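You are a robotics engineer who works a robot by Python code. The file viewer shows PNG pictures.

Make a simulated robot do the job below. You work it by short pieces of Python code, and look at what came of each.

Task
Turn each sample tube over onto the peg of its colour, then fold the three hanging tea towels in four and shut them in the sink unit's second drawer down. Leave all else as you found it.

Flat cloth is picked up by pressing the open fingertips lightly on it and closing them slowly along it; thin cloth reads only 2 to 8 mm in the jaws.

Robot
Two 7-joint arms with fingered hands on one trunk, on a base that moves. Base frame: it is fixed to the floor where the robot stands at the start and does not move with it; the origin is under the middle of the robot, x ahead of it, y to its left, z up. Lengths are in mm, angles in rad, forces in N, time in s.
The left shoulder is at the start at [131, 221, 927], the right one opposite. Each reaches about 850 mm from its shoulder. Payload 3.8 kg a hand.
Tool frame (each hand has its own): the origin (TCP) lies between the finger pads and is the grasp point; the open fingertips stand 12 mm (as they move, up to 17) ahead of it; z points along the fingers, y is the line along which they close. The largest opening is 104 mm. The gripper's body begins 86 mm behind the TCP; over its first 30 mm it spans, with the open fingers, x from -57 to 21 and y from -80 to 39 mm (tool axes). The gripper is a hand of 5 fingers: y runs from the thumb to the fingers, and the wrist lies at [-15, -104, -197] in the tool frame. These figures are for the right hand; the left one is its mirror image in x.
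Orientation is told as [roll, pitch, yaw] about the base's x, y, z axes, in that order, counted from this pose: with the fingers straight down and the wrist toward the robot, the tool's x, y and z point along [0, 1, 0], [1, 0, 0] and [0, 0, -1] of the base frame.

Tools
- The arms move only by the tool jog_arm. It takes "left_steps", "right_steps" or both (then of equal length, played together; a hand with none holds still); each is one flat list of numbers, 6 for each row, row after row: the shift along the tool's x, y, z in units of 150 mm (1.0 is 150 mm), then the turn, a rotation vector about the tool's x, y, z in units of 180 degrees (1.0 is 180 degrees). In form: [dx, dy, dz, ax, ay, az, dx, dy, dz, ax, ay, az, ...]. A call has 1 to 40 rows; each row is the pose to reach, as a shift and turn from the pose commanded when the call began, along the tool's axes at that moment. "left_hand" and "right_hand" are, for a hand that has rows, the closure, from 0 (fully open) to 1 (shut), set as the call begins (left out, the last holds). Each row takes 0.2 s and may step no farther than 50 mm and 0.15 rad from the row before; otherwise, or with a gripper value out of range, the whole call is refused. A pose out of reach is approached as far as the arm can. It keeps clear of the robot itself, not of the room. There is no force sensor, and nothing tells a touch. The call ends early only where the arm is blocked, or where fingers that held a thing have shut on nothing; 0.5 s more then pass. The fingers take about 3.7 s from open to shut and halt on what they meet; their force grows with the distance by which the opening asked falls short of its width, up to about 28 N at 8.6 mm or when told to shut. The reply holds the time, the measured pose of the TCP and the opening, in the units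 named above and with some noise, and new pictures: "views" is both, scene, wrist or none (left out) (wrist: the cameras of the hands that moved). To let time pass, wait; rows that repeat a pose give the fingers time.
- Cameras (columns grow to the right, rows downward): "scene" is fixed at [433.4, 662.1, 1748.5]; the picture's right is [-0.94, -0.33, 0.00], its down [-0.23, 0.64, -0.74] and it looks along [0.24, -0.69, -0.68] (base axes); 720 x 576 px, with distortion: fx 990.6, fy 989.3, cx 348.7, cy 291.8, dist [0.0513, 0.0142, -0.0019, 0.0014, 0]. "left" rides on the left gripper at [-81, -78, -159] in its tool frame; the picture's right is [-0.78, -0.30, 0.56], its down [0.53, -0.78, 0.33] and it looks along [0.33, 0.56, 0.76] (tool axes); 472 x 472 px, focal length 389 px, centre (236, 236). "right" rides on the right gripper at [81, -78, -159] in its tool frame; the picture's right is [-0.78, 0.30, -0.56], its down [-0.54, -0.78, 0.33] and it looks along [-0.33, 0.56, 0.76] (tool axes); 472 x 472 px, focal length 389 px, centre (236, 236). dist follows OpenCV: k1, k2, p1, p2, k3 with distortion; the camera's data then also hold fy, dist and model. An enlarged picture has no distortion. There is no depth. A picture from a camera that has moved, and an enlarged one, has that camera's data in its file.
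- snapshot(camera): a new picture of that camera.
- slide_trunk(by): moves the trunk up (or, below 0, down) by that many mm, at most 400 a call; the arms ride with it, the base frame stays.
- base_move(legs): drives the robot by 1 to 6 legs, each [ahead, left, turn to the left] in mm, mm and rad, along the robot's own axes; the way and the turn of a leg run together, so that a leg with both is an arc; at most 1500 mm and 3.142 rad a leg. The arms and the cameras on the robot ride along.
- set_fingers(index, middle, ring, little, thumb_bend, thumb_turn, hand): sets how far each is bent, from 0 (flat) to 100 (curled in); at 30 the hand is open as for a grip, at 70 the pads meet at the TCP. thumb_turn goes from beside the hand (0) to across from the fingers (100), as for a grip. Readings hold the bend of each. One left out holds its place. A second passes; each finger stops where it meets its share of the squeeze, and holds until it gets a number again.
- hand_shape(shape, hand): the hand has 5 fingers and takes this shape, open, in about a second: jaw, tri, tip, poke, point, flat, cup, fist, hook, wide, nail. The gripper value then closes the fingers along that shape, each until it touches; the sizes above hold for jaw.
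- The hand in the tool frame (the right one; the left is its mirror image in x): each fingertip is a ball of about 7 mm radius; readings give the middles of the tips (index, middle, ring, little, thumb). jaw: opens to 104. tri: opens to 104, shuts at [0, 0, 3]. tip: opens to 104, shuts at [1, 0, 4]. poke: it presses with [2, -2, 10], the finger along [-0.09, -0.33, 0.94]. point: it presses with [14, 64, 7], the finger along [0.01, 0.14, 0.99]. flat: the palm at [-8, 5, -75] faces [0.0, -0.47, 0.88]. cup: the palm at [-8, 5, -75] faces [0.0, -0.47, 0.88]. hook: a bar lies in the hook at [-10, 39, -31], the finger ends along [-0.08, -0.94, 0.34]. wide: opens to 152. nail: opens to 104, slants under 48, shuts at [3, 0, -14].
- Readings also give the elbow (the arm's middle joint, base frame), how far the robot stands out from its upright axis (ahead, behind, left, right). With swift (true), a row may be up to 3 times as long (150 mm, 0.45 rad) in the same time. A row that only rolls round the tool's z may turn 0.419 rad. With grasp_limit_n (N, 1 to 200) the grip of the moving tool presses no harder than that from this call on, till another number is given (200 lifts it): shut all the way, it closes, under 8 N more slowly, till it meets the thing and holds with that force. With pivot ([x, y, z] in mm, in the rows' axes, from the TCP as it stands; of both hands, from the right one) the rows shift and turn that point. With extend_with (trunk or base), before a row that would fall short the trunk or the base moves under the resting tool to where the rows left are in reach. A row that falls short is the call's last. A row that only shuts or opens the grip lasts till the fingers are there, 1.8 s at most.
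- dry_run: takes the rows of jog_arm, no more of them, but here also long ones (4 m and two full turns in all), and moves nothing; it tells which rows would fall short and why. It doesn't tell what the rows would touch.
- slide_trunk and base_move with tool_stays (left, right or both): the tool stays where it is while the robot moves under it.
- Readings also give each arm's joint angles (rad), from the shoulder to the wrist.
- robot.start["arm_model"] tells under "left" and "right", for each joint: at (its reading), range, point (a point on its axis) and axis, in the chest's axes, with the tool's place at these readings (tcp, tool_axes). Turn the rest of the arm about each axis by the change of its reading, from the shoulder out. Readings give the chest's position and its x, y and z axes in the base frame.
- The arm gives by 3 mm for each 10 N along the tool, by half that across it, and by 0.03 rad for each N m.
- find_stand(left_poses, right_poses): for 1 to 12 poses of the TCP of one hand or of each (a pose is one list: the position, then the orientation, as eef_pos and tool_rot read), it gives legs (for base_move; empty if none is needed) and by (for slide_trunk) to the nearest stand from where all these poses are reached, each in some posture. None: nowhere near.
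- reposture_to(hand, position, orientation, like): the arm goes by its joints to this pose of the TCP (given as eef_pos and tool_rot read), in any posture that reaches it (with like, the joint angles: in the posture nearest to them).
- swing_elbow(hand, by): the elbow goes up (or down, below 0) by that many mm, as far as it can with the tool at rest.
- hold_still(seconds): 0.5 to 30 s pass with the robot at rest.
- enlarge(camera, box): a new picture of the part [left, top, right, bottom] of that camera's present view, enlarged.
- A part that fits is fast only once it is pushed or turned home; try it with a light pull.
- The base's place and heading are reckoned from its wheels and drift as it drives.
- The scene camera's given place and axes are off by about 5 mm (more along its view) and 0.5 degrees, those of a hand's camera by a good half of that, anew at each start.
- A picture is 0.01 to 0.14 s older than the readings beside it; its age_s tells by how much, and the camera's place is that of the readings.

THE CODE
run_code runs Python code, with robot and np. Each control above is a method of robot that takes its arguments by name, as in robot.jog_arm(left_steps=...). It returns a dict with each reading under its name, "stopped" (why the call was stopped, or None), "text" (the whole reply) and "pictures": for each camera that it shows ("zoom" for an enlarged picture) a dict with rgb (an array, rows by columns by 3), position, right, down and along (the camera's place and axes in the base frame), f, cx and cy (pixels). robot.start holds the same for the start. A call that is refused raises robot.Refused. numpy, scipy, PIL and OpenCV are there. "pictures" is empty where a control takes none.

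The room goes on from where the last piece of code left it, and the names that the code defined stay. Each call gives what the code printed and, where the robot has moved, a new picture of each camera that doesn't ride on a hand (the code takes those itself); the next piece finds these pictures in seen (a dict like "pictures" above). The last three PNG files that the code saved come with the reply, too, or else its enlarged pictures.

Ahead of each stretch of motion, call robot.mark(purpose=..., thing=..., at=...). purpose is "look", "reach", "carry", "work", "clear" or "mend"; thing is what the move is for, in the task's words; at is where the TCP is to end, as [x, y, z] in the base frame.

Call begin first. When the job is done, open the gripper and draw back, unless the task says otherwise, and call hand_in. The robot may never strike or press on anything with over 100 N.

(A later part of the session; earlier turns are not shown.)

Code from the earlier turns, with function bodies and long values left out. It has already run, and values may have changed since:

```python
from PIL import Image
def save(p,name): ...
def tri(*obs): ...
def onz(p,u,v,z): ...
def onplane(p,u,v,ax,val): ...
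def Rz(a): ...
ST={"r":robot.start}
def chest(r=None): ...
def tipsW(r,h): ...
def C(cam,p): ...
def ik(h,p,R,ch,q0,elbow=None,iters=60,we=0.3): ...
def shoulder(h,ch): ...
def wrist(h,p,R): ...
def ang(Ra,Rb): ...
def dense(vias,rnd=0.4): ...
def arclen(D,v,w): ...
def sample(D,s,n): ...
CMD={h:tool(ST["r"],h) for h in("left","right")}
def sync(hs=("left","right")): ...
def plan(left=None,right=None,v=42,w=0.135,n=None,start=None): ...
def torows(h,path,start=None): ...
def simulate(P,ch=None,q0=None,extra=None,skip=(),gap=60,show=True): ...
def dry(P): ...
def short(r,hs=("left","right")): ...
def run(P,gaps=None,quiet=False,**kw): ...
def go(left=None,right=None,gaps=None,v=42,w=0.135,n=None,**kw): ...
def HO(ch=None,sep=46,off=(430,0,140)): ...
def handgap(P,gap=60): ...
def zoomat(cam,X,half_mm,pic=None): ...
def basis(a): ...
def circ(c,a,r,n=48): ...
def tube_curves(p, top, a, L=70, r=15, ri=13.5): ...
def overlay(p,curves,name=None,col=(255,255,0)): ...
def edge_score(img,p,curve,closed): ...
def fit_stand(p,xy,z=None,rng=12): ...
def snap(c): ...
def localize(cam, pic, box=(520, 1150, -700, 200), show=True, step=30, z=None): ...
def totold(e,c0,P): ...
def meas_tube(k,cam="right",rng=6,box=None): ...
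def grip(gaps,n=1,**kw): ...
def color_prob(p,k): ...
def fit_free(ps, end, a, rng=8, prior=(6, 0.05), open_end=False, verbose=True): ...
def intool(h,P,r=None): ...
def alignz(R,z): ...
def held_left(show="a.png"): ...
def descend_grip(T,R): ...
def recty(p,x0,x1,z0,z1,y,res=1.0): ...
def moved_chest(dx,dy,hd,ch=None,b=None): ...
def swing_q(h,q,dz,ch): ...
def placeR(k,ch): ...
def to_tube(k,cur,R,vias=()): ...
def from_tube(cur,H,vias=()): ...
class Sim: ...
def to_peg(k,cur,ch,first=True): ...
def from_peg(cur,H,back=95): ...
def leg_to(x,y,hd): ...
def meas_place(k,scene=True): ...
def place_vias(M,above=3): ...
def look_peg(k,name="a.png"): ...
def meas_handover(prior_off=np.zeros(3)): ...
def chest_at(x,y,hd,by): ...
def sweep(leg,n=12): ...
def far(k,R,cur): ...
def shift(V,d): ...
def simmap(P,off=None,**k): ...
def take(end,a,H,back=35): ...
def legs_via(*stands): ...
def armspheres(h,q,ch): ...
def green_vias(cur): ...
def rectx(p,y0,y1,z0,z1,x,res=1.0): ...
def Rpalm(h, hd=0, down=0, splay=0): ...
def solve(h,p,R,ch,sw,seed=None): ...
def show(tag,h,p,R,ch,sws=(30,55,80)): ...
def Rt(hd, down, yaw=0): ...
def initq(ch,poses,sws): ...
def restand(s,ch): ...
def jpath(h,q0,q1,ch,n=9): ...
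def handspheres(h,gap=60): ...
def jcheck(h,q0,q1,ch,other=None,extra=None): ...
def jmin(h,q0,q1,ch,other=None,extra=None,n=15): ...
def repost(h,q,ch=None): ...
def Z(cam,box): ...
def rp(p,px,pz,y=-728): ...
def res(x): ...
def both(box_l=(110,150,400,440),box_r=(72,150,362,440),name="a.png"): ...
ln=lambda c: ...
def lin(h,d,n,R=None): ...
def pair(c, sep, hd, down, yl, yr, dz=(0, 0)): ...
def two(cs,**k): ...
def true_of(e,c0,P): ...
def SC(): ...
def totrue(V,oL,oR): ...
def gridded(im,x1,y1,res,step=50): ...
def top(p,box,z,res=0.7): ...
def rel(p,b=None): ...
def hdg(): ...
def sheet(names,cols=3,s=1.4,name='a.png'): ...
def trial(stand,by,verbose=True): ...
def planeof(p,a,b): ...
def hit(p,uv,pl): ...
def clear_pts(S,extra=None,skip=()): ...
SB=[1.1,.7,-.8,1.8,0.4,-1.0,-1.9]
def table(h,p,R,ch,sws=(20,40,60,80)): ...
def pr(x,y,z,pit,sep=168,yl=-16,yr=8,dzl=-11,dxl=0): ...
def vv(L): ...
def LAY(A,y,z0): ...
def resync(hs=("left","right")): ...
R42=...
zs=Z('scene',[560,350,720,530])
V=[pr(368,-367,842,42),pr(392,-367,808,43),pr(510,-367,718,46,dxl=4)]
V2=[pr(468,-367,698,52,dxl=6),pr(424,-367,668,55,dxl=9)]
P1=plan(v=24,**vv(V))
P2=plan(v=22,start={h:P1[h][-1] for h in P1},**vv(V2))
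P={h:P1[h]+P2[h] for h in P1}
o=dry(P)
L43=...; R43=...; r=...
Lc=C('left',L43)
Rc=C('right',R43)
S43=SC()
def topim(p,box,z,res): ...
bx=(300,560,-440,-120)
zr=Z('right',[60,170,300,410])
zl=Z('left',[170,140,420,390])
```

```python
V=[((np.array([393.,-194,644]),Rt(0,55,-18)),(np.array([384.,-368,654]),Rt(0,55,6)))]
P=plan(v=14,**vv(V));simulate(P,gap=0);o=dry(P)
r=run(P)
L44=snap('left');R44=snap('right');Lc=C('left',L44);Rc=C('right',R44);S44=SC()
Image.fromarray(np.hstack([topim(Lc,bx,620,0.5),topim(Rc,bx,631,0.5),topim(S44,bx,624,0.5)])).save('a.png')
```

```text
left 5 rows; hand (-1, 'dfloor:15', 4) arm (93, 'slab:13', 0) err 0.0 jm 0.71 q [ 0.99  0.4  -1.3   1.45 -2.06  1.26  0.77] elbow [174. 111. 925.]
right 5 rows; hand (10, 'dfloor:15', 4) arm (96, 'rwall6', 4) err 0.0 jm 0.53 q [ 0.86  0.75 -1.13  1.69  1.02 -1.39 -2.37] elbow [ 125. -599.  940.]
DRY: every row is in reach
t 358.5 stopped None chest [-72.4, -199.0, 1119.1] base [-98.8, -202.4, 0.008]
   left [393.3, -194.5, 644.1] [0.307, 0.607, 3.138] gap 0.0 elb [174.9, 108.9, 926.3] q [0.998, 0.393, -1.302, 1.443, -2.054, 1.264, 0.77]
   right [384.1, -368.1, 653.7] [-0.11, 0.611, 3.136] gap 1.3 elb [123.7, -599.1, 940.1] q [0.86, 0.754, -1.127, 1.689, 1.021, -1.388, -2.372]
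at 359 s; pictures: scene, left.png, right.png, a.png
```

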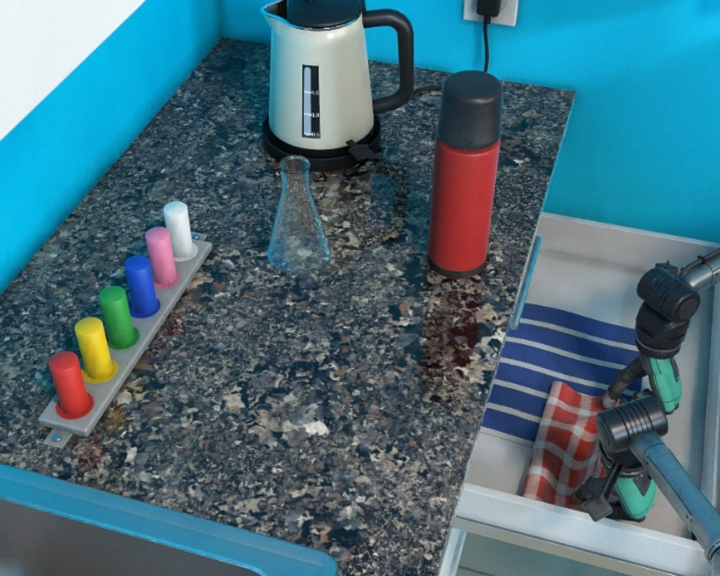

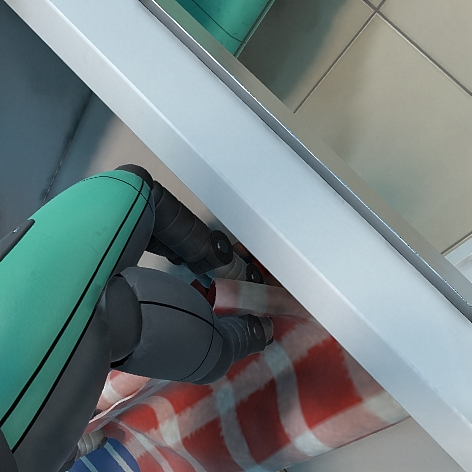

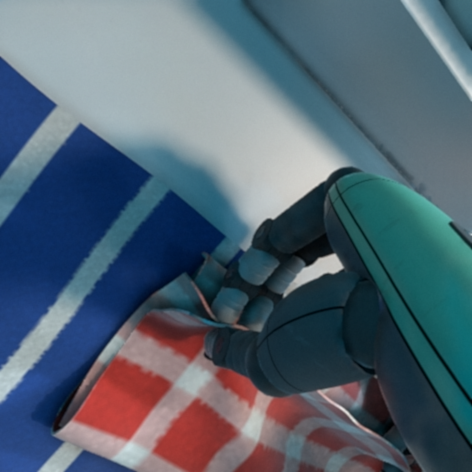

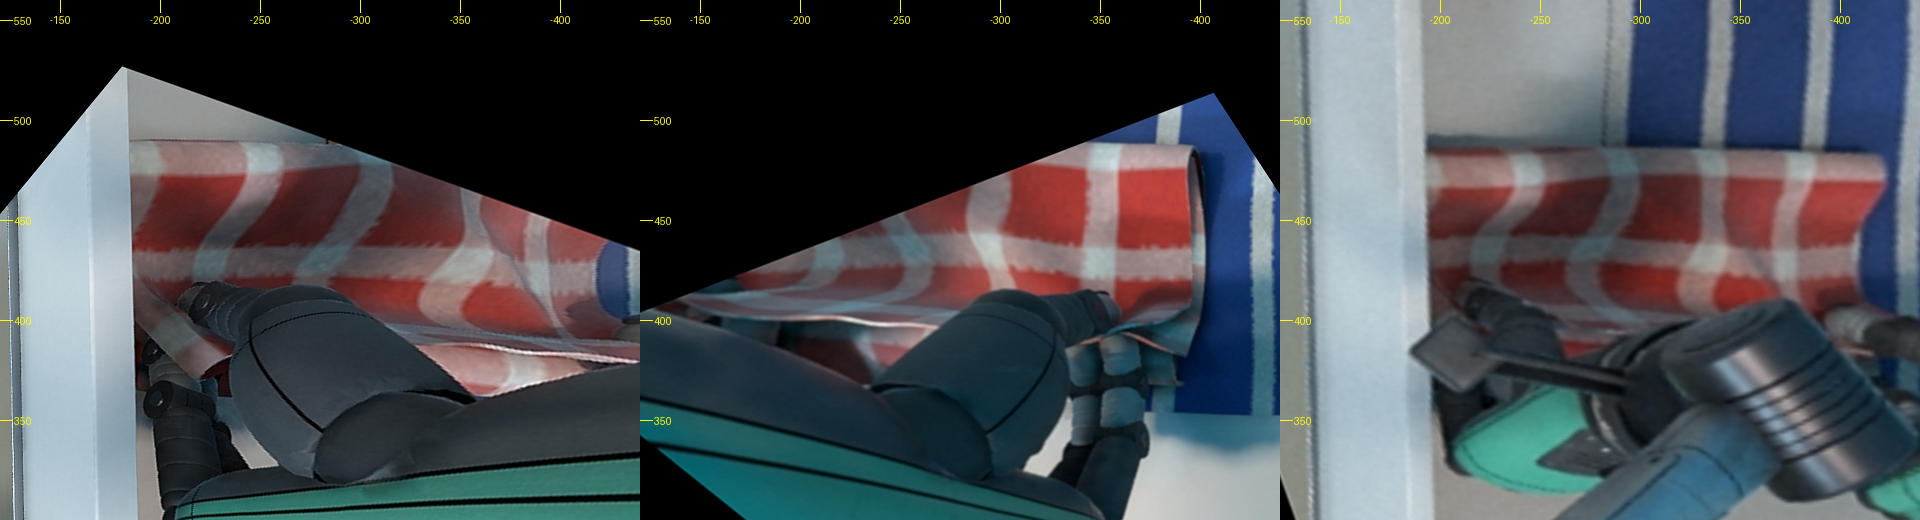

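```python
robot.mark(purpose="clear",thing="red tea towel",at=[340.,-368.,790.])
r=run({h:lin(h,(-1,0,4),5) for h in CMD},gaps={"left":24,"right":24},quiet=True);print(r["left_finger_gap"],r["right_finger_gap"])
if min(r["left_finger_gap"],r["right_finger_gap"])<17: r=grip({"left":24,"right":24})
V={h:[(CMD[h][0]+[-36,0,14],CMD[h][1],15),(CMD[h][0]+[-40,0,70],CMD[h][1])] for h in CMD}
P=plan(v=14,**V);simulate(P,gap=24);o=dry(P)
r=run(P)
L45=snap('left');R45=snap('right');Lc=C('left',L45);Rc=C('right',R45);S45=SC()
Image.fromarray(np.hstack([topim(Lc,bx,620,0.5),topim(Rc,bx,631,0.5),topim(S45,bx,624,0.5)])).save('a.png')
```

```text
24.0 23.4
left 8 rows; hand (-2, 'dfloor:15', 0) arm (113, 'dleft:13', 0) err 0.0 jm 0.6 q [ 1.03  0.51 -1.27  1.78 -2.04  1.4   0.95] elbow [171. 143. 941.]
right 8 rows; hand (10, 'dfloor:15', 0) arm (64, 'rwall6', 7) err 0.0 jm 0.48 q [ 0.88  0.9  -1.07  2.    1.09 -1.52 -2.23] elbow [ 110. -631.  965.]
DRY: every row is in reach
t 362.7 stopped None chest [-72.5, -199.0, 1119.1] base [-98.9, -202.4, 0.008]
   left [352.6, -194.7, 717.5] [0.318, 0.609, -3.14] gap 23.7 elb [171.0, 142.0, 940.9] q [1.026, 0.511, -1.264, 1.777, -2.037, 1.401, 0.953]
   right [343.7, -369.0, 727.2] [-0.11, 0.613, 3.136] gap 23.4 elb [108.9, -632.3, 966.2] q [0.871, 0.899, -1.066, 1.998, 1.094, -1.518, -2.234]
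at 363 s; pictures: scene, left.png, right.png, a.png
```

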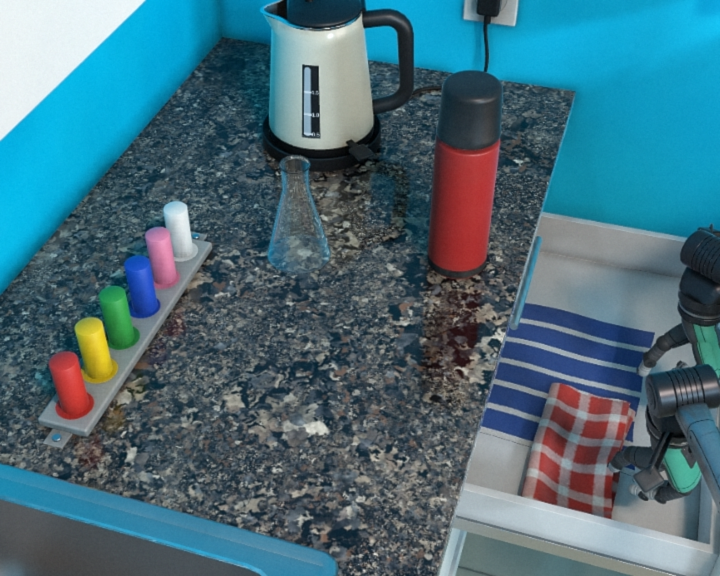

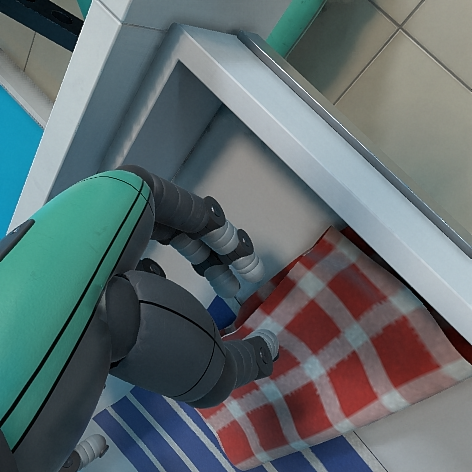

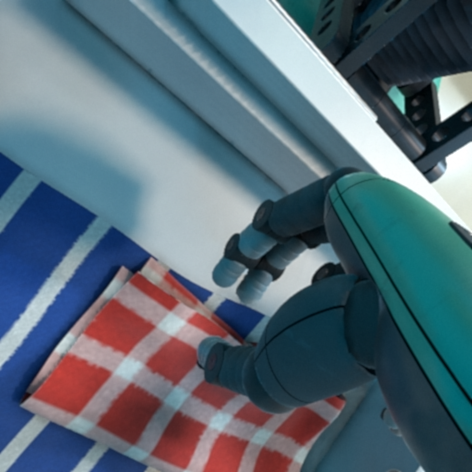

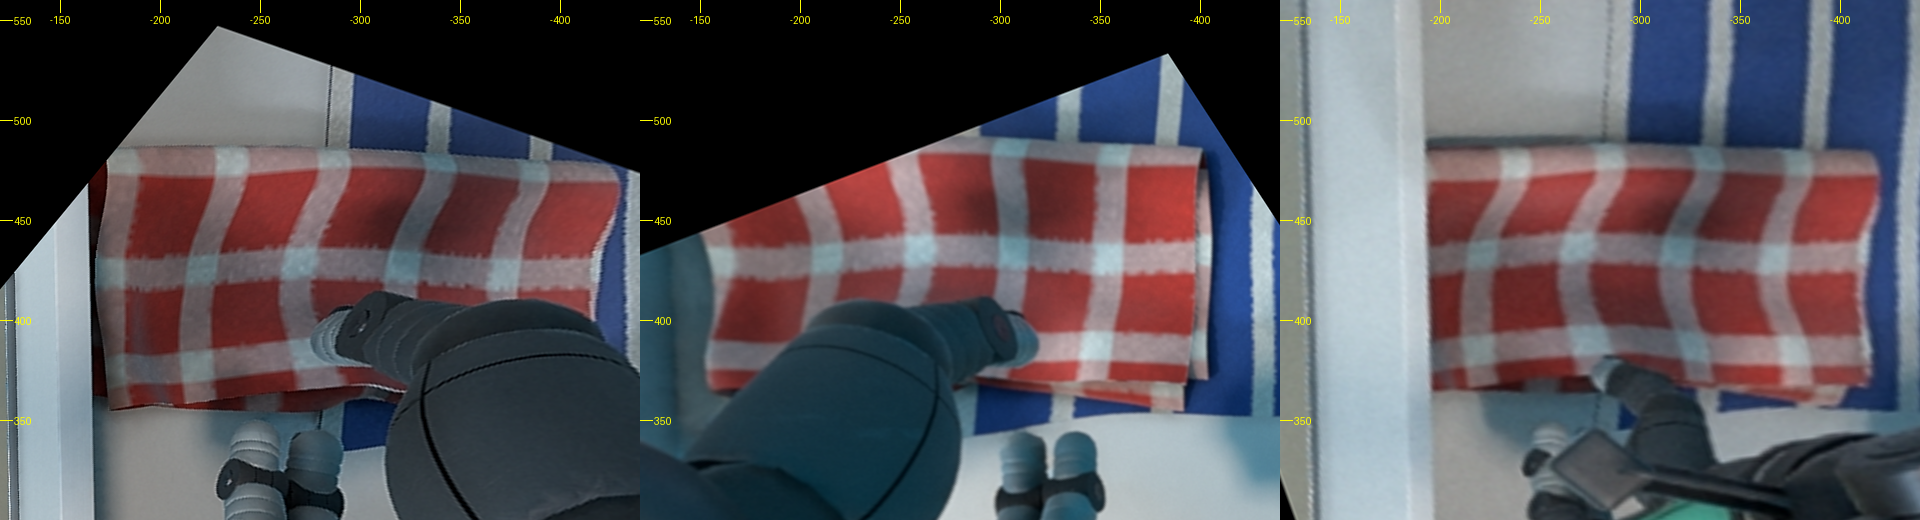

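```python
R42c=C('right',R42);R45c=C('right',R45)
za=Z('right',[290,0,472,200]);save(za,'a.png')
print('knee left',tri((R42c,437,103),(R45c,422,168)),'knee right',tri((R42c,363,5),(R45c,358,82)))
print(ST['r']['robot x, y, heading'],ST['r']['stands out'])
```

```text
knee left (array([  60.32, -104.48,  462.77]), [1.4, 1.4]) knee right (array([ 136.57, -337.62,  604.93]), [5.7, 5.7])
[-98.9, -202.4, 0.008] [480.0, 390.0, 410.0, 510.0]
at 363 s; pictures: a.png
```

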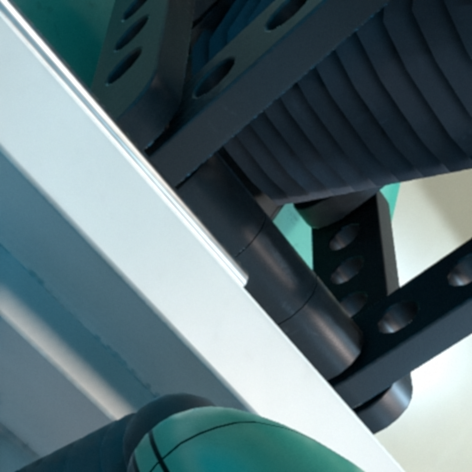

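```python
def bodygap(x,y):
    dx=max(182-x,0,x-570);dy=max(y-(-86),0,-765-y);return np.hypot(dx,dy)
def evalstand(x,y,hd,by,xs,yl=-3,yr=14,pit=-35,sws=(25,45,65,85)):
    ch=chest_at(x,y,np.radians(hd),by);out={}
    for h,xx,yw in(("left",xs[0],yl),("right",xs[1],yr)):
        R=Rt(-90,pit,yw);p=np.array([xx,-737,1386.]);L=[]
        for sw in sws:
            q,e=solve(h,p,R,ch,sw,SB)
            if q is None or e>1: continue
            L.append((sw,q.round(2),clear_pts(armspheres(h,q,ch))))
        out[h]=(round(np.linalg.norm(wrist(h,p,R)-shoulder(h,ch))),L)
    return out
for st in [(20,-60,-65),(-10,-130,-60),(-30,-130,-50),(0,-100,-70),(-40,-200,-55),(50,50,-70)]:
    o=evalstand(*st,330,(347,168));print("==",st,round(bodygap(*st[:2])))
    for h in o:
        print(" ",h,o[h][0])
        for l in o[h][1]: print("     ",l)
```

```text
== (20, -60, -65) 164
  left 547
      (25, array([ 1.19,  0.16, -0.64,  1.19,  0.54, -0.58, -2.97]), (162, 'towels:13'))
      (45, array([ 1.25,  0.22, -0.76,  1.19,  0.56, -0.54, -2.86]), (155, 'thermos6'))
      (65, array([ 1.42,  0.34, -1.09,  1.19,  0.56, -0.44, -2.52]), (149, 'thermos6'))
      (85, array([ 1.63,  0.4 , -1.45,  1.19,  0.47, -0.35, -2.11]), (162, 'towels:13'))
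  right 468
      (25, array([ 0.94,  0.11, -0.48,  1.64, -0.44, -1.19, -2.61]), (160, 'towels:13'))
      (45, array([ 1.09,  0.33, -0.73,  1.64, -0.26, -1.28, -2.37]), (160, 'towels:13'))
      (65, array([ 1.32,  0.49, -1.05,  1.64, -0.08, -1.32, -2.13]), (160, 'towels:13'))
      (85, array([ 1.61,  0.58, -1.43,  1.64,  0.11, -1.31, -1.88]), (160, 'towels:13'))
== (-10, -130, -60) 192
  left 506
      (45, array([ 1.15,  0.32, -0.73,  1.44,  0.63, -0.62, -2.88]), (146, 'thermos6'))
      (65, array([ 1.36,  0.47, -1.06,  1.44,  0.62, -0.49, -2.55]), (137, 'thermos6'))
      (85, array([ 1.62,  0.54, -1.44,  1.44,  0.48, -0.37, -2.1 ]), (162, 'towels:13'))
  right 423
      (25, array([ 0.85,  0.09, -0.52,  1.85, -0.56, -1.39, -2.62]), (160, 'towels:13'))
      (45, array([ 1.03,  0.33, -0.75,  1.85, -0.36, -1.51, -2.38]), (135, 'towels:6'))
      (65, array([ 1.28,  0.51, -1.04,  1.85, -0.13, -1.57, -2.13]), (105, 'towels:6'))
      (85, array([ 1.6 ,  0.61, -1.41,  1.85,  0.1 , -1.57, -1.87]), (95, 'towels:6'))
== (-30, -130, -50) 212
  left 551
      (65, array([ 1.43,  0.22, -1.11,  1.17,  0.9 , -0.37, -2.85]), (162, 'towels:13'))
      (85, array([ 1.63,  0.27, -1.45,  1.17,  0.81, -0.23, -2.44]), (162, 'towels:13'))
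  right 401
      (25, array([ 0.8 ,  0.2 , -0.42,  1.94, -0.59, -1.46, -2.64]), (160, 'towels:13'))
      (45, array([ 0.96,  0.46, -0.65,  1.94, -0.38, -1.59, -2.4 ]), (109, 'towels:6'))
      (65, array([ 1.22,  0.67, -0.97,  1.94, -0.15, -1.66, -2.14]), (76, 'towels:6'))
      (85, array([ 1.59,  0.79, -1.4 ,  1.94,  0.09, -1.67, -1.87]), (65, 'towels:6'))
== (0, -100, -70) 182
  left 494
      (25, array([ 1.02,  0.34, -0.48,  1.5 ,  0.52, -0.72, -2.97]), (146, 'thermos6'))
      (45, array([ 1.1 ,  0.46, -0.65,  1.5 ,  0.54, -0.66, -2.8 ]), (125, 'thermos6'))
      (65, array([ 1.32,  0.63, -1.01,  1.5 ,  0.52, -0.54, -2.46]), (115, 'thermos6'))
      (85, array([ 1.62,  0.71, -1.44,  1.5 ,  0.41, -0.44, -2.03]), (144, 'thermos6'))
  right 471
      (25, array([ 0.95, -0.03, -0.58,  1.62, -0.5 , -1.23, -2.58]), (160, 'towels:13'))
      (45, array([ 1.12,  0.17, -0.82,  1.62, -0.31, -1.33, -2.35]), (160, 'towels:13'))
      (65, array([ 1.34,  0.33, -1.1 ,  1.62, -0.11, -1.38, -2.12]), (160, 'towels:13'))
      (85, array([ 1.61,  0.41, -1.43,  1.62,  0.1 , -1.38, -1.87]), (159, 'towels:6'))
== (-40, -200, -55) 222
  left 471
      (45, array([ 1.08,  0.4 , -0.69,  1.62,  0.75, -0.66, -2.95]), (152, 'thermos6'))
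      (65, array([ 1.3 ,  0.58, -1.02,  1.62,  0.73, -0.5 , -2.62]), (141, 'thermos6'))
      (85, array([ 1.61,  0.67, -1.43,  1.62,  0.56, -0.35, -2.15]), (162, 'towels:13'))
  right 392
      (25, array([ 0.8 ,  0.05, -0.59,  1.98, -0.71, -1.56, -2.64]), (123, 'towels:6'))
      (45, array([ 1.  ,  0.28, -0.79,  1.98, -0.48, -1.72, -2.41]), (65, 'towels:6'))
      (65, array([ 1.26,  0.46, -1.06,  1.98, -0.21, -1.81, -2.15]), (27, 'towels:6'))
      (85, array([ 1.59,  0.57, -1.4 ,  1.98,  0.07, -1.83, -1.86]), (13, 'towels:6'))
== (50, 50, -70) 190
  left 631
  right 557
      (25, array([ 1.16,  0.06, -0.45,  1.12, -0.34, -0.84, -2.59]), (160, 'towels:13'))
      (45, array([ 1.28,  0.22, -0.76,  1.12, -0.18, -0.89, -2.37]), (160, 'towels:13'))
      (65, array([ 1.44,  0.34, -1.09,  1.12, -0.02, -0.9 , -2.15]), (160, 'towels:13'))
      (85, array([ 1.64,  0.4 , -1.45,  1.12,  0.15, -0.89, -1.92]), (160, 'towels:13'))
at 363 s; pictures: none, as the robot has not moved
```

```python
STY=(-10,-130,np.radians(-60))
def torel(p,R,st):
    # pose given in the world for stand st -> world pose now
    b=ST["r"]["robot x, y, heading"];Q=Rz(b[2]-st[2]);return Q@(np.array(p,float)-[st[0],st[1],0])+[b[0],b[1],0],Q@R
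tl=torel((352,-520,1070),Rt(-90,-12,-3),STY);tr=torel((165,-560,1075),Rt(-90,-20,14),STY);print(tl[0],tr[0])
s=Sim(chest())
Vl=[((365,-170,830),Rt(0,35,-20)),tl];Vr=[((350,-360,840),Rt(0,30,0)),tr]
P=s.go("up",gap=44,but="all",left=Vl,right=Vr);print(handgap(P,44));o=dry(P)
restand(s,chest_at(*STY,150));restand(s,chest_at(*STY,330))
def railposes(xl,xr,zl=1381,zr=1392,y=-737,back=62):
    Rl=Rt(-90,-35,-3);Rr=Rt(-90,-35,14)
    return (np.array([xl,y,zl])-back*Rl[:,2],Rl),(np.array([xr,y,zr])-back*Rr[:,2],Rr)
s.go("near",gap=44,but="all",skip=("towels",),**vv([railposes(347,168)]))
s.go("in",gap=44,but="all",skip=("towels",),**vv([railposes(347,168,back=3)]))
s.go("out",gap=0,but="all",skip=("towels",),left=[((347,-680,1390),Rt(-90,-35,-3)),((347,-555,1480),Rt(-90,-25,-3))],right=[((165,-680,1400),Rt(-90,-35,14)),((160,-555,1490),Rt(-90,-25,14))])
```

```text
[ 418.89  -79.75 1070.  ] [ 361.48 -262.16 1075.  ]
up: left 12 rows; hand (35, 'dleft:13', 0) arm (173, 'dfront:11', 0) err 0.0 jm 0.05 q [ 1.16  1.29 -0.89  2.46 -2.28  0.82  0.76] elbow [  59.  297. 1070.]
right 12 rows; hand (34, 'dfwall:13', 0) arm (50, 'rwall6', 2) err 5.4 jm 0.03 q [ 2.24  0.29 -1.9   2.33  0.84 -1.98 -0.99] elbow [ 227. -476. 1239.]
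(85, 0)
DRY: every row is in reach
  stand: {'left': (array([ 350., -520., 1067.]), (88, 'slab:6'), (115, 'thermos2')), 'right': (array([ 163., -561., 1072.]), (95, 'towels:6'), (148, 'towels:15'))}
  stand: {'left': (array([ 327., -481., 1330.]), (260, 'thermos10'), (217, 'towels:15')), 'right': (array([ 140., -521., 1326.]), (156, 'towels:6'), (173, 'towels:15'))}
near: left 7 rows; hand (51, 'rwall15', 6) arm (135, 'thermos6', 6) err 0.0 jm 0.1 q [ 1.18  0.62 -1.    1.69 -2.66  0.51  0.69] elbow [ 439. -166. 1215.]
right 7 rows; hand (48, 'rwall15', 6) arm (192, 'rwall6', 6) err 0.0 jm 0.06 q [ 2.29  0.48 -2.18  2.03  0.53 -1.56 -1.26] elbow [-181. -503. 1461.]
in: left 3 rows; hand (3, 'rwall15', 2) arm (133, 'thermos6', 0) err 0.0 jm 0.23 q [ 1.34  0.48 -1.06  1.45 -2.55  0.48  0.61] elbow [ 420. -210. 1247.]
right 3 rows; hand (1, 'rwall15', 2) arm (193, 'rwall6', 0) err 0.0 jm 0.38 q [ 2.29  0.48 -2.17  1.85  0.55 -1.41 -1.36] elbow [-180. -502. 1462.]
out: left 7 rows; hand (32, 'rwall15', 0) arm (134, 'thermos6', 0) err 0.0 jm 0.31 q [ 1.54  0.93 -0.9   2.01 -2.03  0.96  0.58] elbow [ 478.  -94. 1308.]
right 7 rows; hand (30, 'rwall15', 0) arm (196, 'rwall6', 0) err 0.0 jm 0.27 q [ 2.54  0.4  -1.76  2.    1.12 -1.74 -1.49] elbow [-182. -446. 1525.]
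at 363 s; pictures: scene
```

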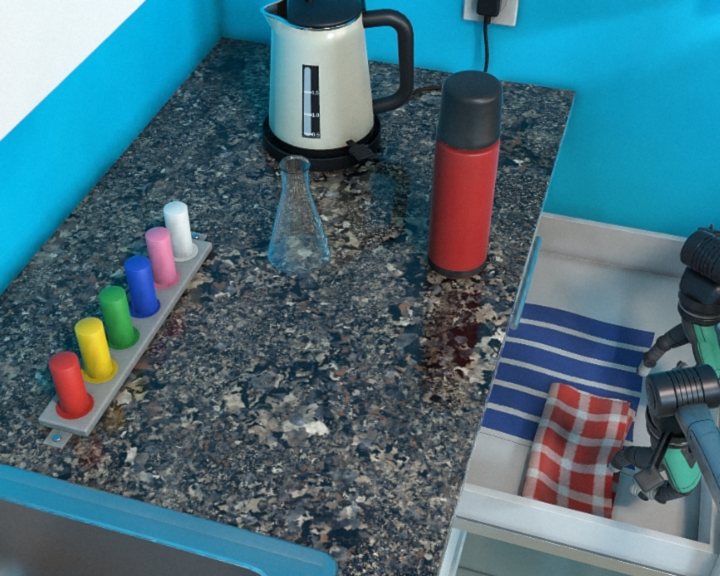

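```python
tl=torel((352,-510,1020),Rt(-90,-14,-3),STY);tr=torel((160,-570,1030),Rt(-90,-26,28),STY);print(tl[0],tr[0])
s=Sim(chest())
Vl=[((375,-170,830),Rt(0,30,-20)),tl];Vr=[((370,-355,840),Rt(0,20,3)),tr]
P=s.go("up",gap=44,but="all",left=Vl,right=Vr);print(handgap(P,44));o=dry(P)
qq=dict(s.q)
restand(s,chest_at(*STY,150));cur=dict(s.cur)
ch2=chest_at(*STY,330)
for h in s.q:
    p,R=cur[h];q=s.q[h]
    for t in np.linspace(0,1,8)[1:]: q,e=ik(h,p+[0,0,180*t],R,chest_at(*STY,150+180*t),q)
    s.q[h]=q
restand(s,ch2);print(s.q)
s.go("near",gap=44,but="all",skip=("towels","rwall"),**vv([railposes(347,168)]))
s.go("in",gap=44,but="all",skip=("towels","rwall"),**vv([railposes(347,168,back=3)]))
s.go("out",gap=0,but="all",skip=("towels","rwall"),left=[((347,-680,1390),Rt(-90,-35,-3)),((347,-555,1480),Rt(-90,-25,-3))],right=[((165,-680,1400),Rt(-90,-35,14)),((160,-555,1490),Rt(-90,-25,14))])
keep=ST["r"];t=dict(keep)
for h in qq: t[h+"_joint angles"]=qq[h]
ST["r"]=t;legs=legs_via(STY);print(legs,sweep(legs[0],8));ST["r"]=keep
```

```text
[ 410.19  -74.82 1020.  ] [ 367.72 -271.44 1030.  ]
up: left 12 rows; hand (35, 'dleft:13', 0) arm (172, 'dfront:11', 0) err 6.4 jm 0.03 q [ 1.05  1.36 -1.01  2.48 -2.59  0.66  0.92] elbow [  38.  303. 1069.]
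right 12 rows; hand (32, 'dfwall:13', 0) arm (45, 'rwall6', 3) err 16.6 jm 0.03 q [ 1.16  0.59 -1.39  2.46 -0.3  -1.94 -1.98] elbow [ 186. -556.  971.]
(85, 0)
DRY: every row is in reach
  stand: {'left': (array([ 353., -511., 1017.]), (89, 'slab:6'), (112, 'thermos2')), 'right': (array([ 158., -571., 1027.]), (142, 'rwall6'), (159, 'towels:15'))}
  stand: {'left': (array([ 353., -511., 1197.]), (201, 'thermos11'), (126, 'thermos2')), 'right': (array([ 158., -571., 1207.]), (124, 'towels:6'), (122, 'towels:15'))}
{'left': array([ 0.99,  1.25, -1.11,  2.31, -2.54,  0.62,  0.83]), 'right': array([ 1.06,  0.62, -1.41,  2.33, -0.22, -1.8 , -1.91])}
near: left 7 rows; hand (131, 'thermos2', 0) arm (135, 'thermos6', 6) err 0.0 jm 0.18 q [ 1.22  0.64 -1.05  1.69 -2.68  0.5   0.75] elbow [ 443. -164. 1225.]
right 7 rows; hand (413, 'dfront:6', 0) arm (468, 'thermos13', 2) err 0.0 jm 0.2 q [ 1.3   0.58 -1.18  2.03 -0.12 -1.72 -2.01] elbow [-187. -543. 1237.]
in: left 3 rows; hand (252, 'thermos2', 0) arm (133, 'thermos6', 0) err 0.0 jm 0.21 q [ 1.38  0.49 -1.12  1.45 -2.56  0.47  0.67] elbow [ 424. -208. 1256.]
right 3 rows; hand (472, 'thermos0', 0) arm (476, 'thermos13', 0) err 0.0 jm 0.32 q [ 1.37  0.55 -1.14  1.85 -0.06 -1.59 -2.06] elbow [-175. -546. 1254.]
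out: left 7 rows; hand (270, 'thermos2', 2) arm (136, 'thermos6', 0) err 0.0 jm 0.3 q [ 1.6   0.95 -0.98  2.01 -2.01  0.92  0.6 ] elbow [ 479.  -87. 1319.]
right 7 rows; hand (474, 'thermos0', 1) arm (478, 'thermos13', 1) err 25.8 jm 0.03 q [ 2.2   0.41 -1.46  2.    0.86 -1.98 -1.65] elbow [-155. -499. 1463.]
[[43.194149305527134, 112.11573976783203, -1.0551975511965976]] [(-99, -202, 0, (120, 'slab:15')), (-92, -187, -8, (103, 'slab:15')), (-82, -173, -17, (95, 'slab:15')), (-71, -160, -25, (92, 'rwall6')), (-57, -149, -34, (93, 'rwall6')), (-43, -140, -43, (102, 'rwall6')), (-27, -134, -51, (103, 'thermos2')), (-10, -130, -60, (90, 'slab:6'))]
at 363 s; pictures: scene
```

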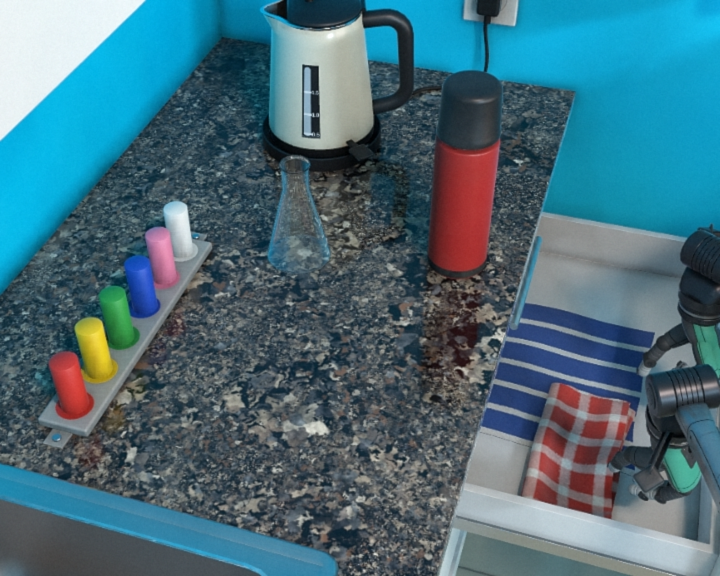

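```python
STY=(-5,-92,np.radians(-63))
tl=torel((352,-520,1020),Rt(-90,-14,-3),STY);tr=torel((160,-575,1030),Rt(-90,-26,24),STY);print(tl[0],tr[0])
s=Sim(chest())
Vl=[((385,-170,830),Rt(0,30,-20)),tl];Vr=[((390,-355,840),Rt(0,22,3)),tr]
P=s.go("up",gap=44,but="all",left=Vl,right=Vr);print(handgap(P,44));o=dry(P)
qq=dict(s.q)
restand(s,chest_at(*STY,150));cur=dict(s.cur)
for h in s.q:
    p,R=cur[h];q=s.q[h]
    for t in np.linspace(0,1,8)[1:]: q,e=ik(h,p+[0,0,180*t],R,chest_at(*STY,150+180*t),q)
    s.q[h]=q
restand(s,chest_at(*STY,330))
s.go("near",gap=44,but="all",skip=("towels","rwall"),**vv([railposes(347,168)]))
s.go("in",gap=44,but="all",skip=("towels","rwall"),**vv([railposes(347,168,back=3)]))
s.go("out",gap=0,but="all",skip=("towels","rwall"),left=[((347,-680,1390),Rt(-90,-35,-3)),((347,-580,1460),Rt(-90,-28,-3))],right=[((165,-680,1400),Rt(-90,-35,14)),((160,-580,1470),Rt(-90,-28,18))])
keep=ST["r"];t=dict(keep)
for h in qq: t[h+"_joint angles"]=qq[h]
ST["r"]=t;legs=legs_via(STY);sw=sweep(legs[0],10);print(legs,sw);ST["r"]=keep
```

```text
[ 443.52  -74.28 1020.  ] [ 406.93 -270.62 1030.  ]
up: left 12 rows; hand (35, 'dleft:13', 0) arm (172, 'dfront:11', 0) err 0.0 jm 0.12 q [ 1.08  1.25 -1.01  2.39 -2.59  0.73  0.9 ] elbow [  65.  292. 1051.]
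right 12 rows; hand (35, 'dfwall:13', 0) arm (50, 'rwall6', 3) err 0.0 jm 0.1 q [ 1.17  0.59 -1.35  2.35 -0.26 -1.83 -1.95] elbow [ 189. -558.  976.]
(85, 0)
DRY: every row is in reach
  stand: {'left': (array([ 350., -520., 1017.]), (68, 'slab:6'), (115, 'thermos2')), 'right': (array([ 158., -575., 1027.]), (182, 'towels:6'), (155, 'towels:28'))}
  stand: {'left': (array([ 350., -520., 1197.]), (194, 'thermos11'), (129, 'thermos2')), 'right': (array([ 158., -575., 1207.]), (170, 'towels:6'), (118, 'towels:15'))}
near: left 7 rows; hand (134, 'thermos2', 0) arm (140, 'thermos6', 6) err 0.0 jm 0.17 q [ 1.25  0.6  -1.05  1.58 -2.69  0.48  0.75] elbow [ 439. -162. 1228.]
right 7 rows; hand (413, 'dfront:6', 0) arm (459, 'thermos13', 0) err 0.0 jm 0.32 q [ 1.32  0.56 -1.19  1.91 -0.1  -1.57 -2.  ] elbow [-196. -496. 1242.]
in: left 3 rows; hand (252, 'thermos2', 0) arm (140, 'thermos6', 0) err 0.0 jm 0.2 q [ 1.41  0.45 -1.13  1.32 -2.55  0.43  0.65] elbow [ 415. -204. 1263.]
right 3 rows; hand (472, 'thermos0', 0) arm (476, 'thermos13', 0) err 0.0 jm 0.47 q [ 1.4   0.51 -1.16  1.71 -0.04 -1.44 -2.05] elbow [-178. -499. 1260.]
out: left 6 rows; hand (270, 'thermos2', 1) arm (144, 'thermos6', 1) err 0.0 jm 0.29 q [ 1.53  0.87 -1.02  1.91 -2.21  0.83  0.65] elbow [ 479. -100. 1304.]
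right 6 rows; hand (475, 'thermos0', 1) arm (479, 'thermos13', 1) err 0.0 jm 0.05 q [ 1.55  0.36 -1.    2.01  0.21 -1.96 -2.2 ] elbow [-137. -497. 1306.]
[[24.16813959941979, 150.6881316175697, -1.1075574287564276]] [(-99, -202, 0, (96, 'slab:15')), (-95, -186, -7, (85, 'slab:15')), (-90, -170, -14, (80, 'slab:14')), (-82, -155, -21, (77, 'slab:14')), (-73, -140, -28, (80, 'slab:14')), (-62, -128, -35, (87, 'slab:14')), (-49, -116, -42, (99, 'slab:14')), (-36, -106, -49, (93, 'slab:6')), (-21, -98, -56, (77, 'slab:6')), (-5, -92, -63, (69, 'slab:6'))]
at 363 s; pictures: scene
```

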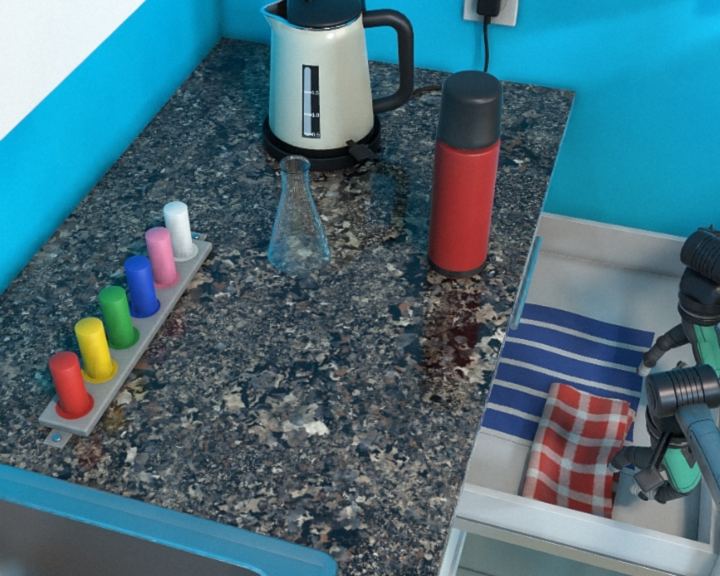

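```python
robot.mark(purpose="reach",thing="yellow tea towel",at=[168.,-737.,1390.])
r=run(P,gaps={"left":44,"right":44})
if not r["stopped"]:
    legs=legs_via(STY);print(sweep(legs[0],6))
    r=robot.base_move(legs=legs);ST["r"]=r;short(r);sync()
    L46=snap('left');R46=snap('right')
if not r["stopped"]:
    r=robot.slide_trunk(by=180);ST["r"]=r;short(r);sync()
    L47=snap('left');R47=snap('right');sheet(['L46','R46','L47','R47'],2,1.5)
```

```text
t 365.6 stopped None chest [-72.4, -199.1, 1118.5] base [-98.9, -202.4, 0.008]
   left [443.8, -75.6, 1020.4] [-3.086, 1.333, -0.456] gap 42.9 elb [67.0, 289.9, 1047.8] q [1.063, 1.234, -0.986, 2.391, -2.581, 0.757, 0.887]
   right [407.5, -271.5, 1029.8] [2.726, 1.119, -0.464] gap 42.2 elb [189.9, -558.1, 978.0] q [1.187, 0.593, -1.358, 2.353, -0.248, -1.833, -1.939]
[(-99, -202, 0, (96, 'slab:15')), (-91, -173, -12, (81, 'slab:15')), (-77, -146, -25, (79, 'slab:14')), (-57, -123, -38, (92, 'slab:14')), (-33, -105, -50, (86, 'slab:6')), (-5, -92, -63, (66, 'slab:6'))]
t 368.8 stopped None chest [9.6, -108.4, 1118.4] base [0.8, -87.7, -1.119]
   left [342.7, -521.3, 1019.7] [-3.088, 1.333, -1.582] gap 42.9 elb [511.0, -23.1, 1047.1] q [1.063, 1.232, -0.986, 2.391, -2.583, 0.759, 0.888]
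   right [150.1, -572.9, 1029.5] [2.726, 1.119, -1.59] gap 42.2 elb [-202.1, -499.1, 977.9] q [1.187, 0.595, -1.358, 2.354, -0.246, -1.831, -1.939]
t 371.6 stopped None chest [-10.7, -66.2, 1303.1] base [0.7, -87.7, -1.118]
   left [343.5, -520.9, 1198.7] [-3.084, 1.335, -1.576] gap 42.9 elb [454.0, -13.9, 1146.1] q [0.531, 0.904, -0.559, 2.215, -2.499, 0.874, 0.476]
   right [151.3, -572.8, 1208.2] [2.723, 1.12, -1.592] gap 42.2 elb [-220.1, -454.8, 1163.0] q [0.991, 0.583, -1.299, 2.208, -0.244, -1.682, -1.955]
at 372 s; pictures: scene, left.png, right.png, a.png
```

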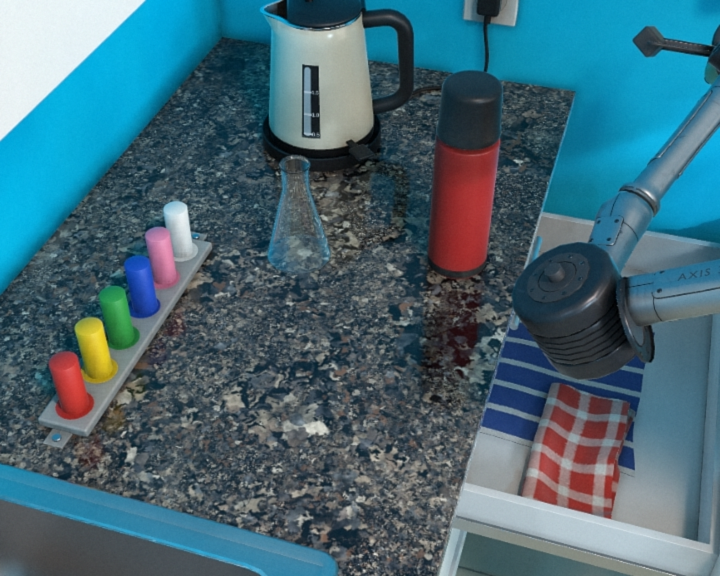

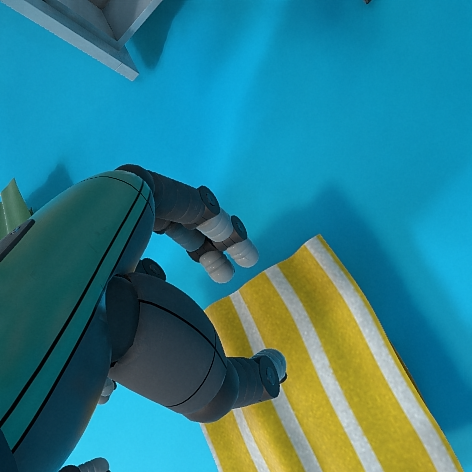

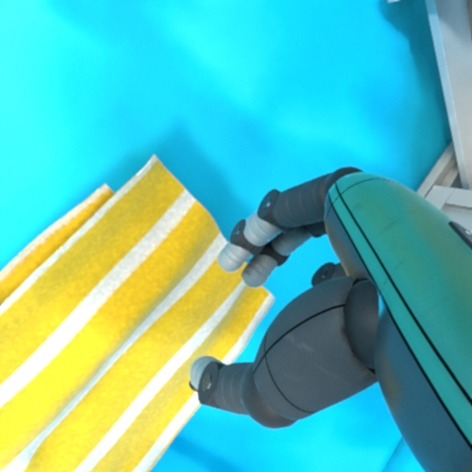

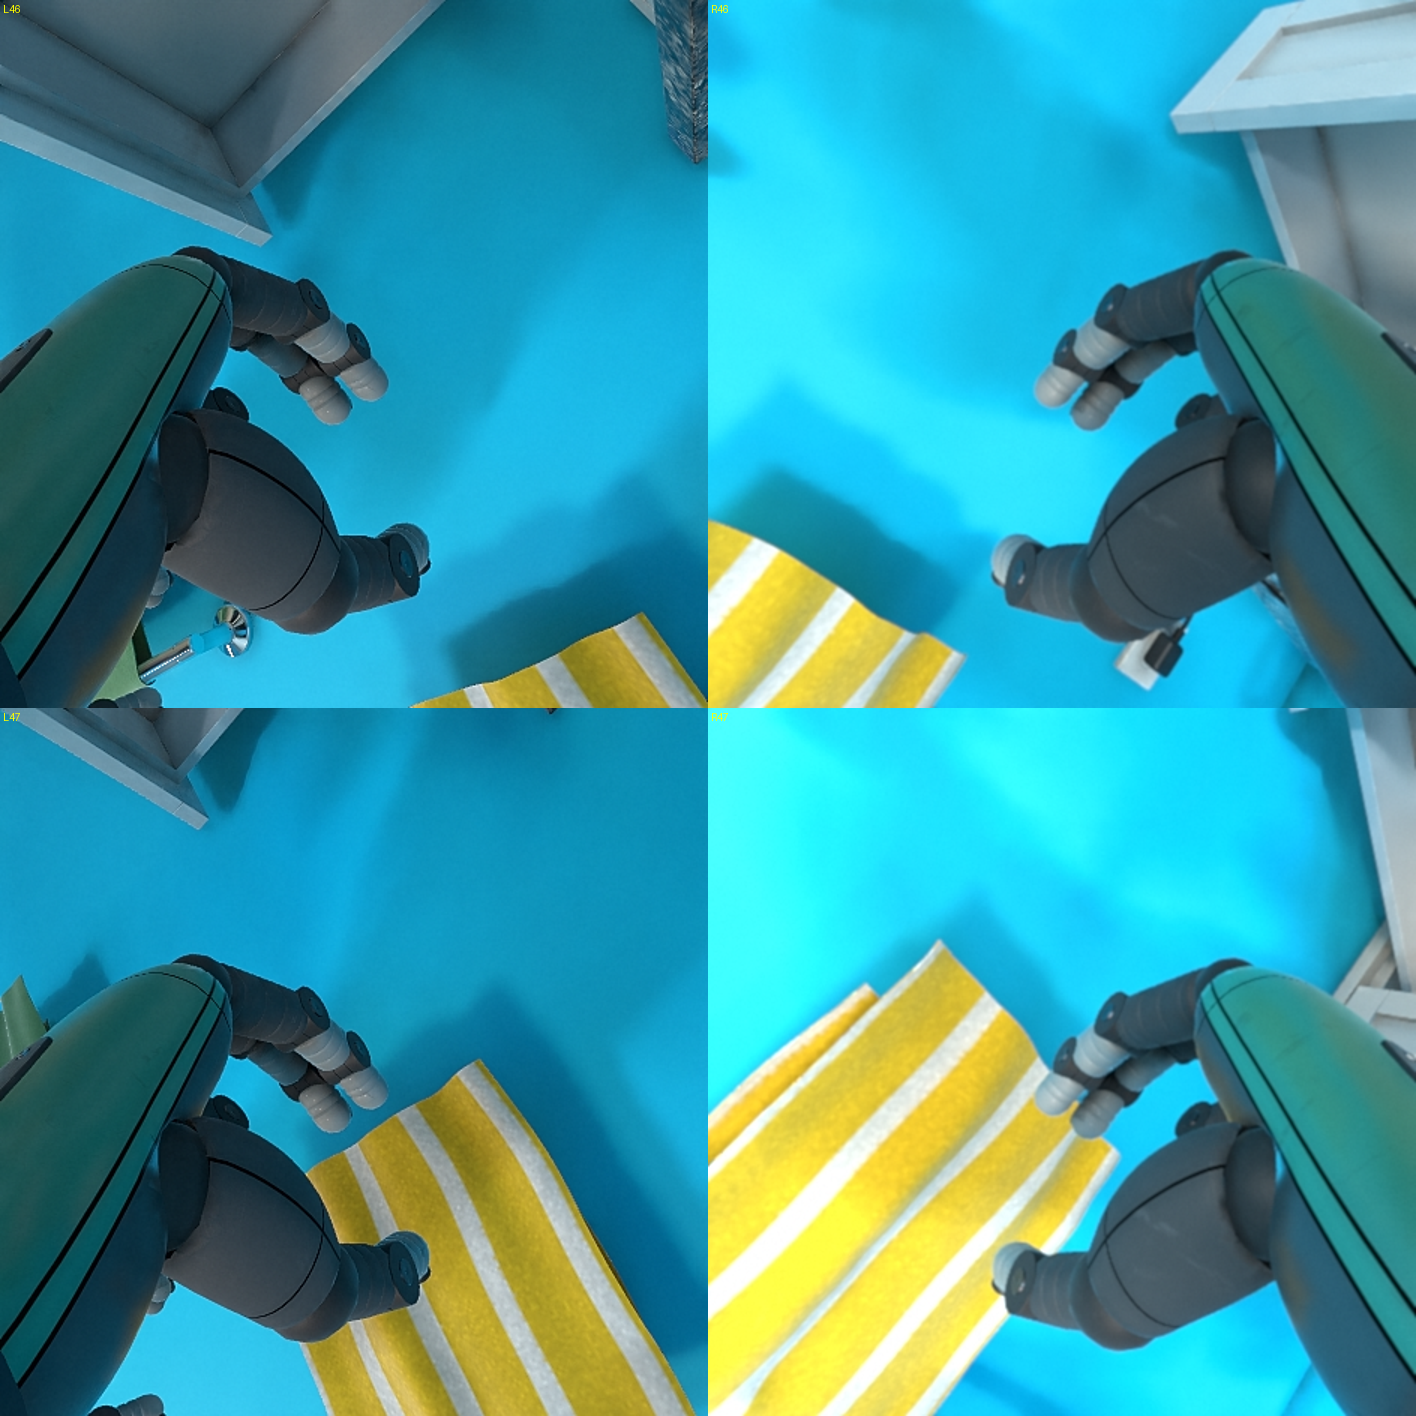

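```python
L46c,L47c,R46c,R47c=C('left',L46),C('left',L47),C('right',R46),C('right',R47)
print('FL left',tri((L46c,428,408.5),(L47c,320,234)),'right',tri((R46c,172,437),(R47c,274,298)),'LR',tri((L47c,320,234),(R47c,274,298)))
for y in (-715,-727,-737): print(y,'FR',onplane(R47c,155,154,1,y),'FL',onplane(L47c,320,234,1,y))
for y in (-747,-757): print(y,'BR',onplane(R47c,106,184,1,y),'BL',onplane(L47c,391,343,1,y))
a=recty(L47c,100,420,1080,1420,-730,0.5);b=recty(R47c,100,420,1080,1420,-730,0.5)
Image.fromarray(np.hstack([a,b])).save('a.png')
zl=Z('left',[290,215,472,472]);zr=Z('right',[0,130,200,330]);sheet([zl,zr],2,1.6,'b.png')
```

```text
FL left (array([ 345.36, -729.57, 1128.26]), [0.1, 0.1]) right (array([ 344.11, -727.13, 1138.35]), [1.7, 1.7]) LR (array([ 345.81, -729.66, 1133.12]), [4.7, 4.7])
-715 FR [ 120.89 -715.   1143.51] FL [ 348.86 -715.   1132.51]
-727 FR [ 125.51 -727.   1139.88] FL [ 346.07 -727.   1129.02]
-737 FR [ 129.37 -737.   1136.85] FL [ 343.75 -737.   1126.1 ]
-747 BR [ 122.06 -747.   1181.63] BL [ 344.65 -747.   1249.22]
-757 BR [ 125.56 -757.   1180.14] BL [ 342.41 -757.   1249.49]
at 372 s; pictures: a.png, b.png
```

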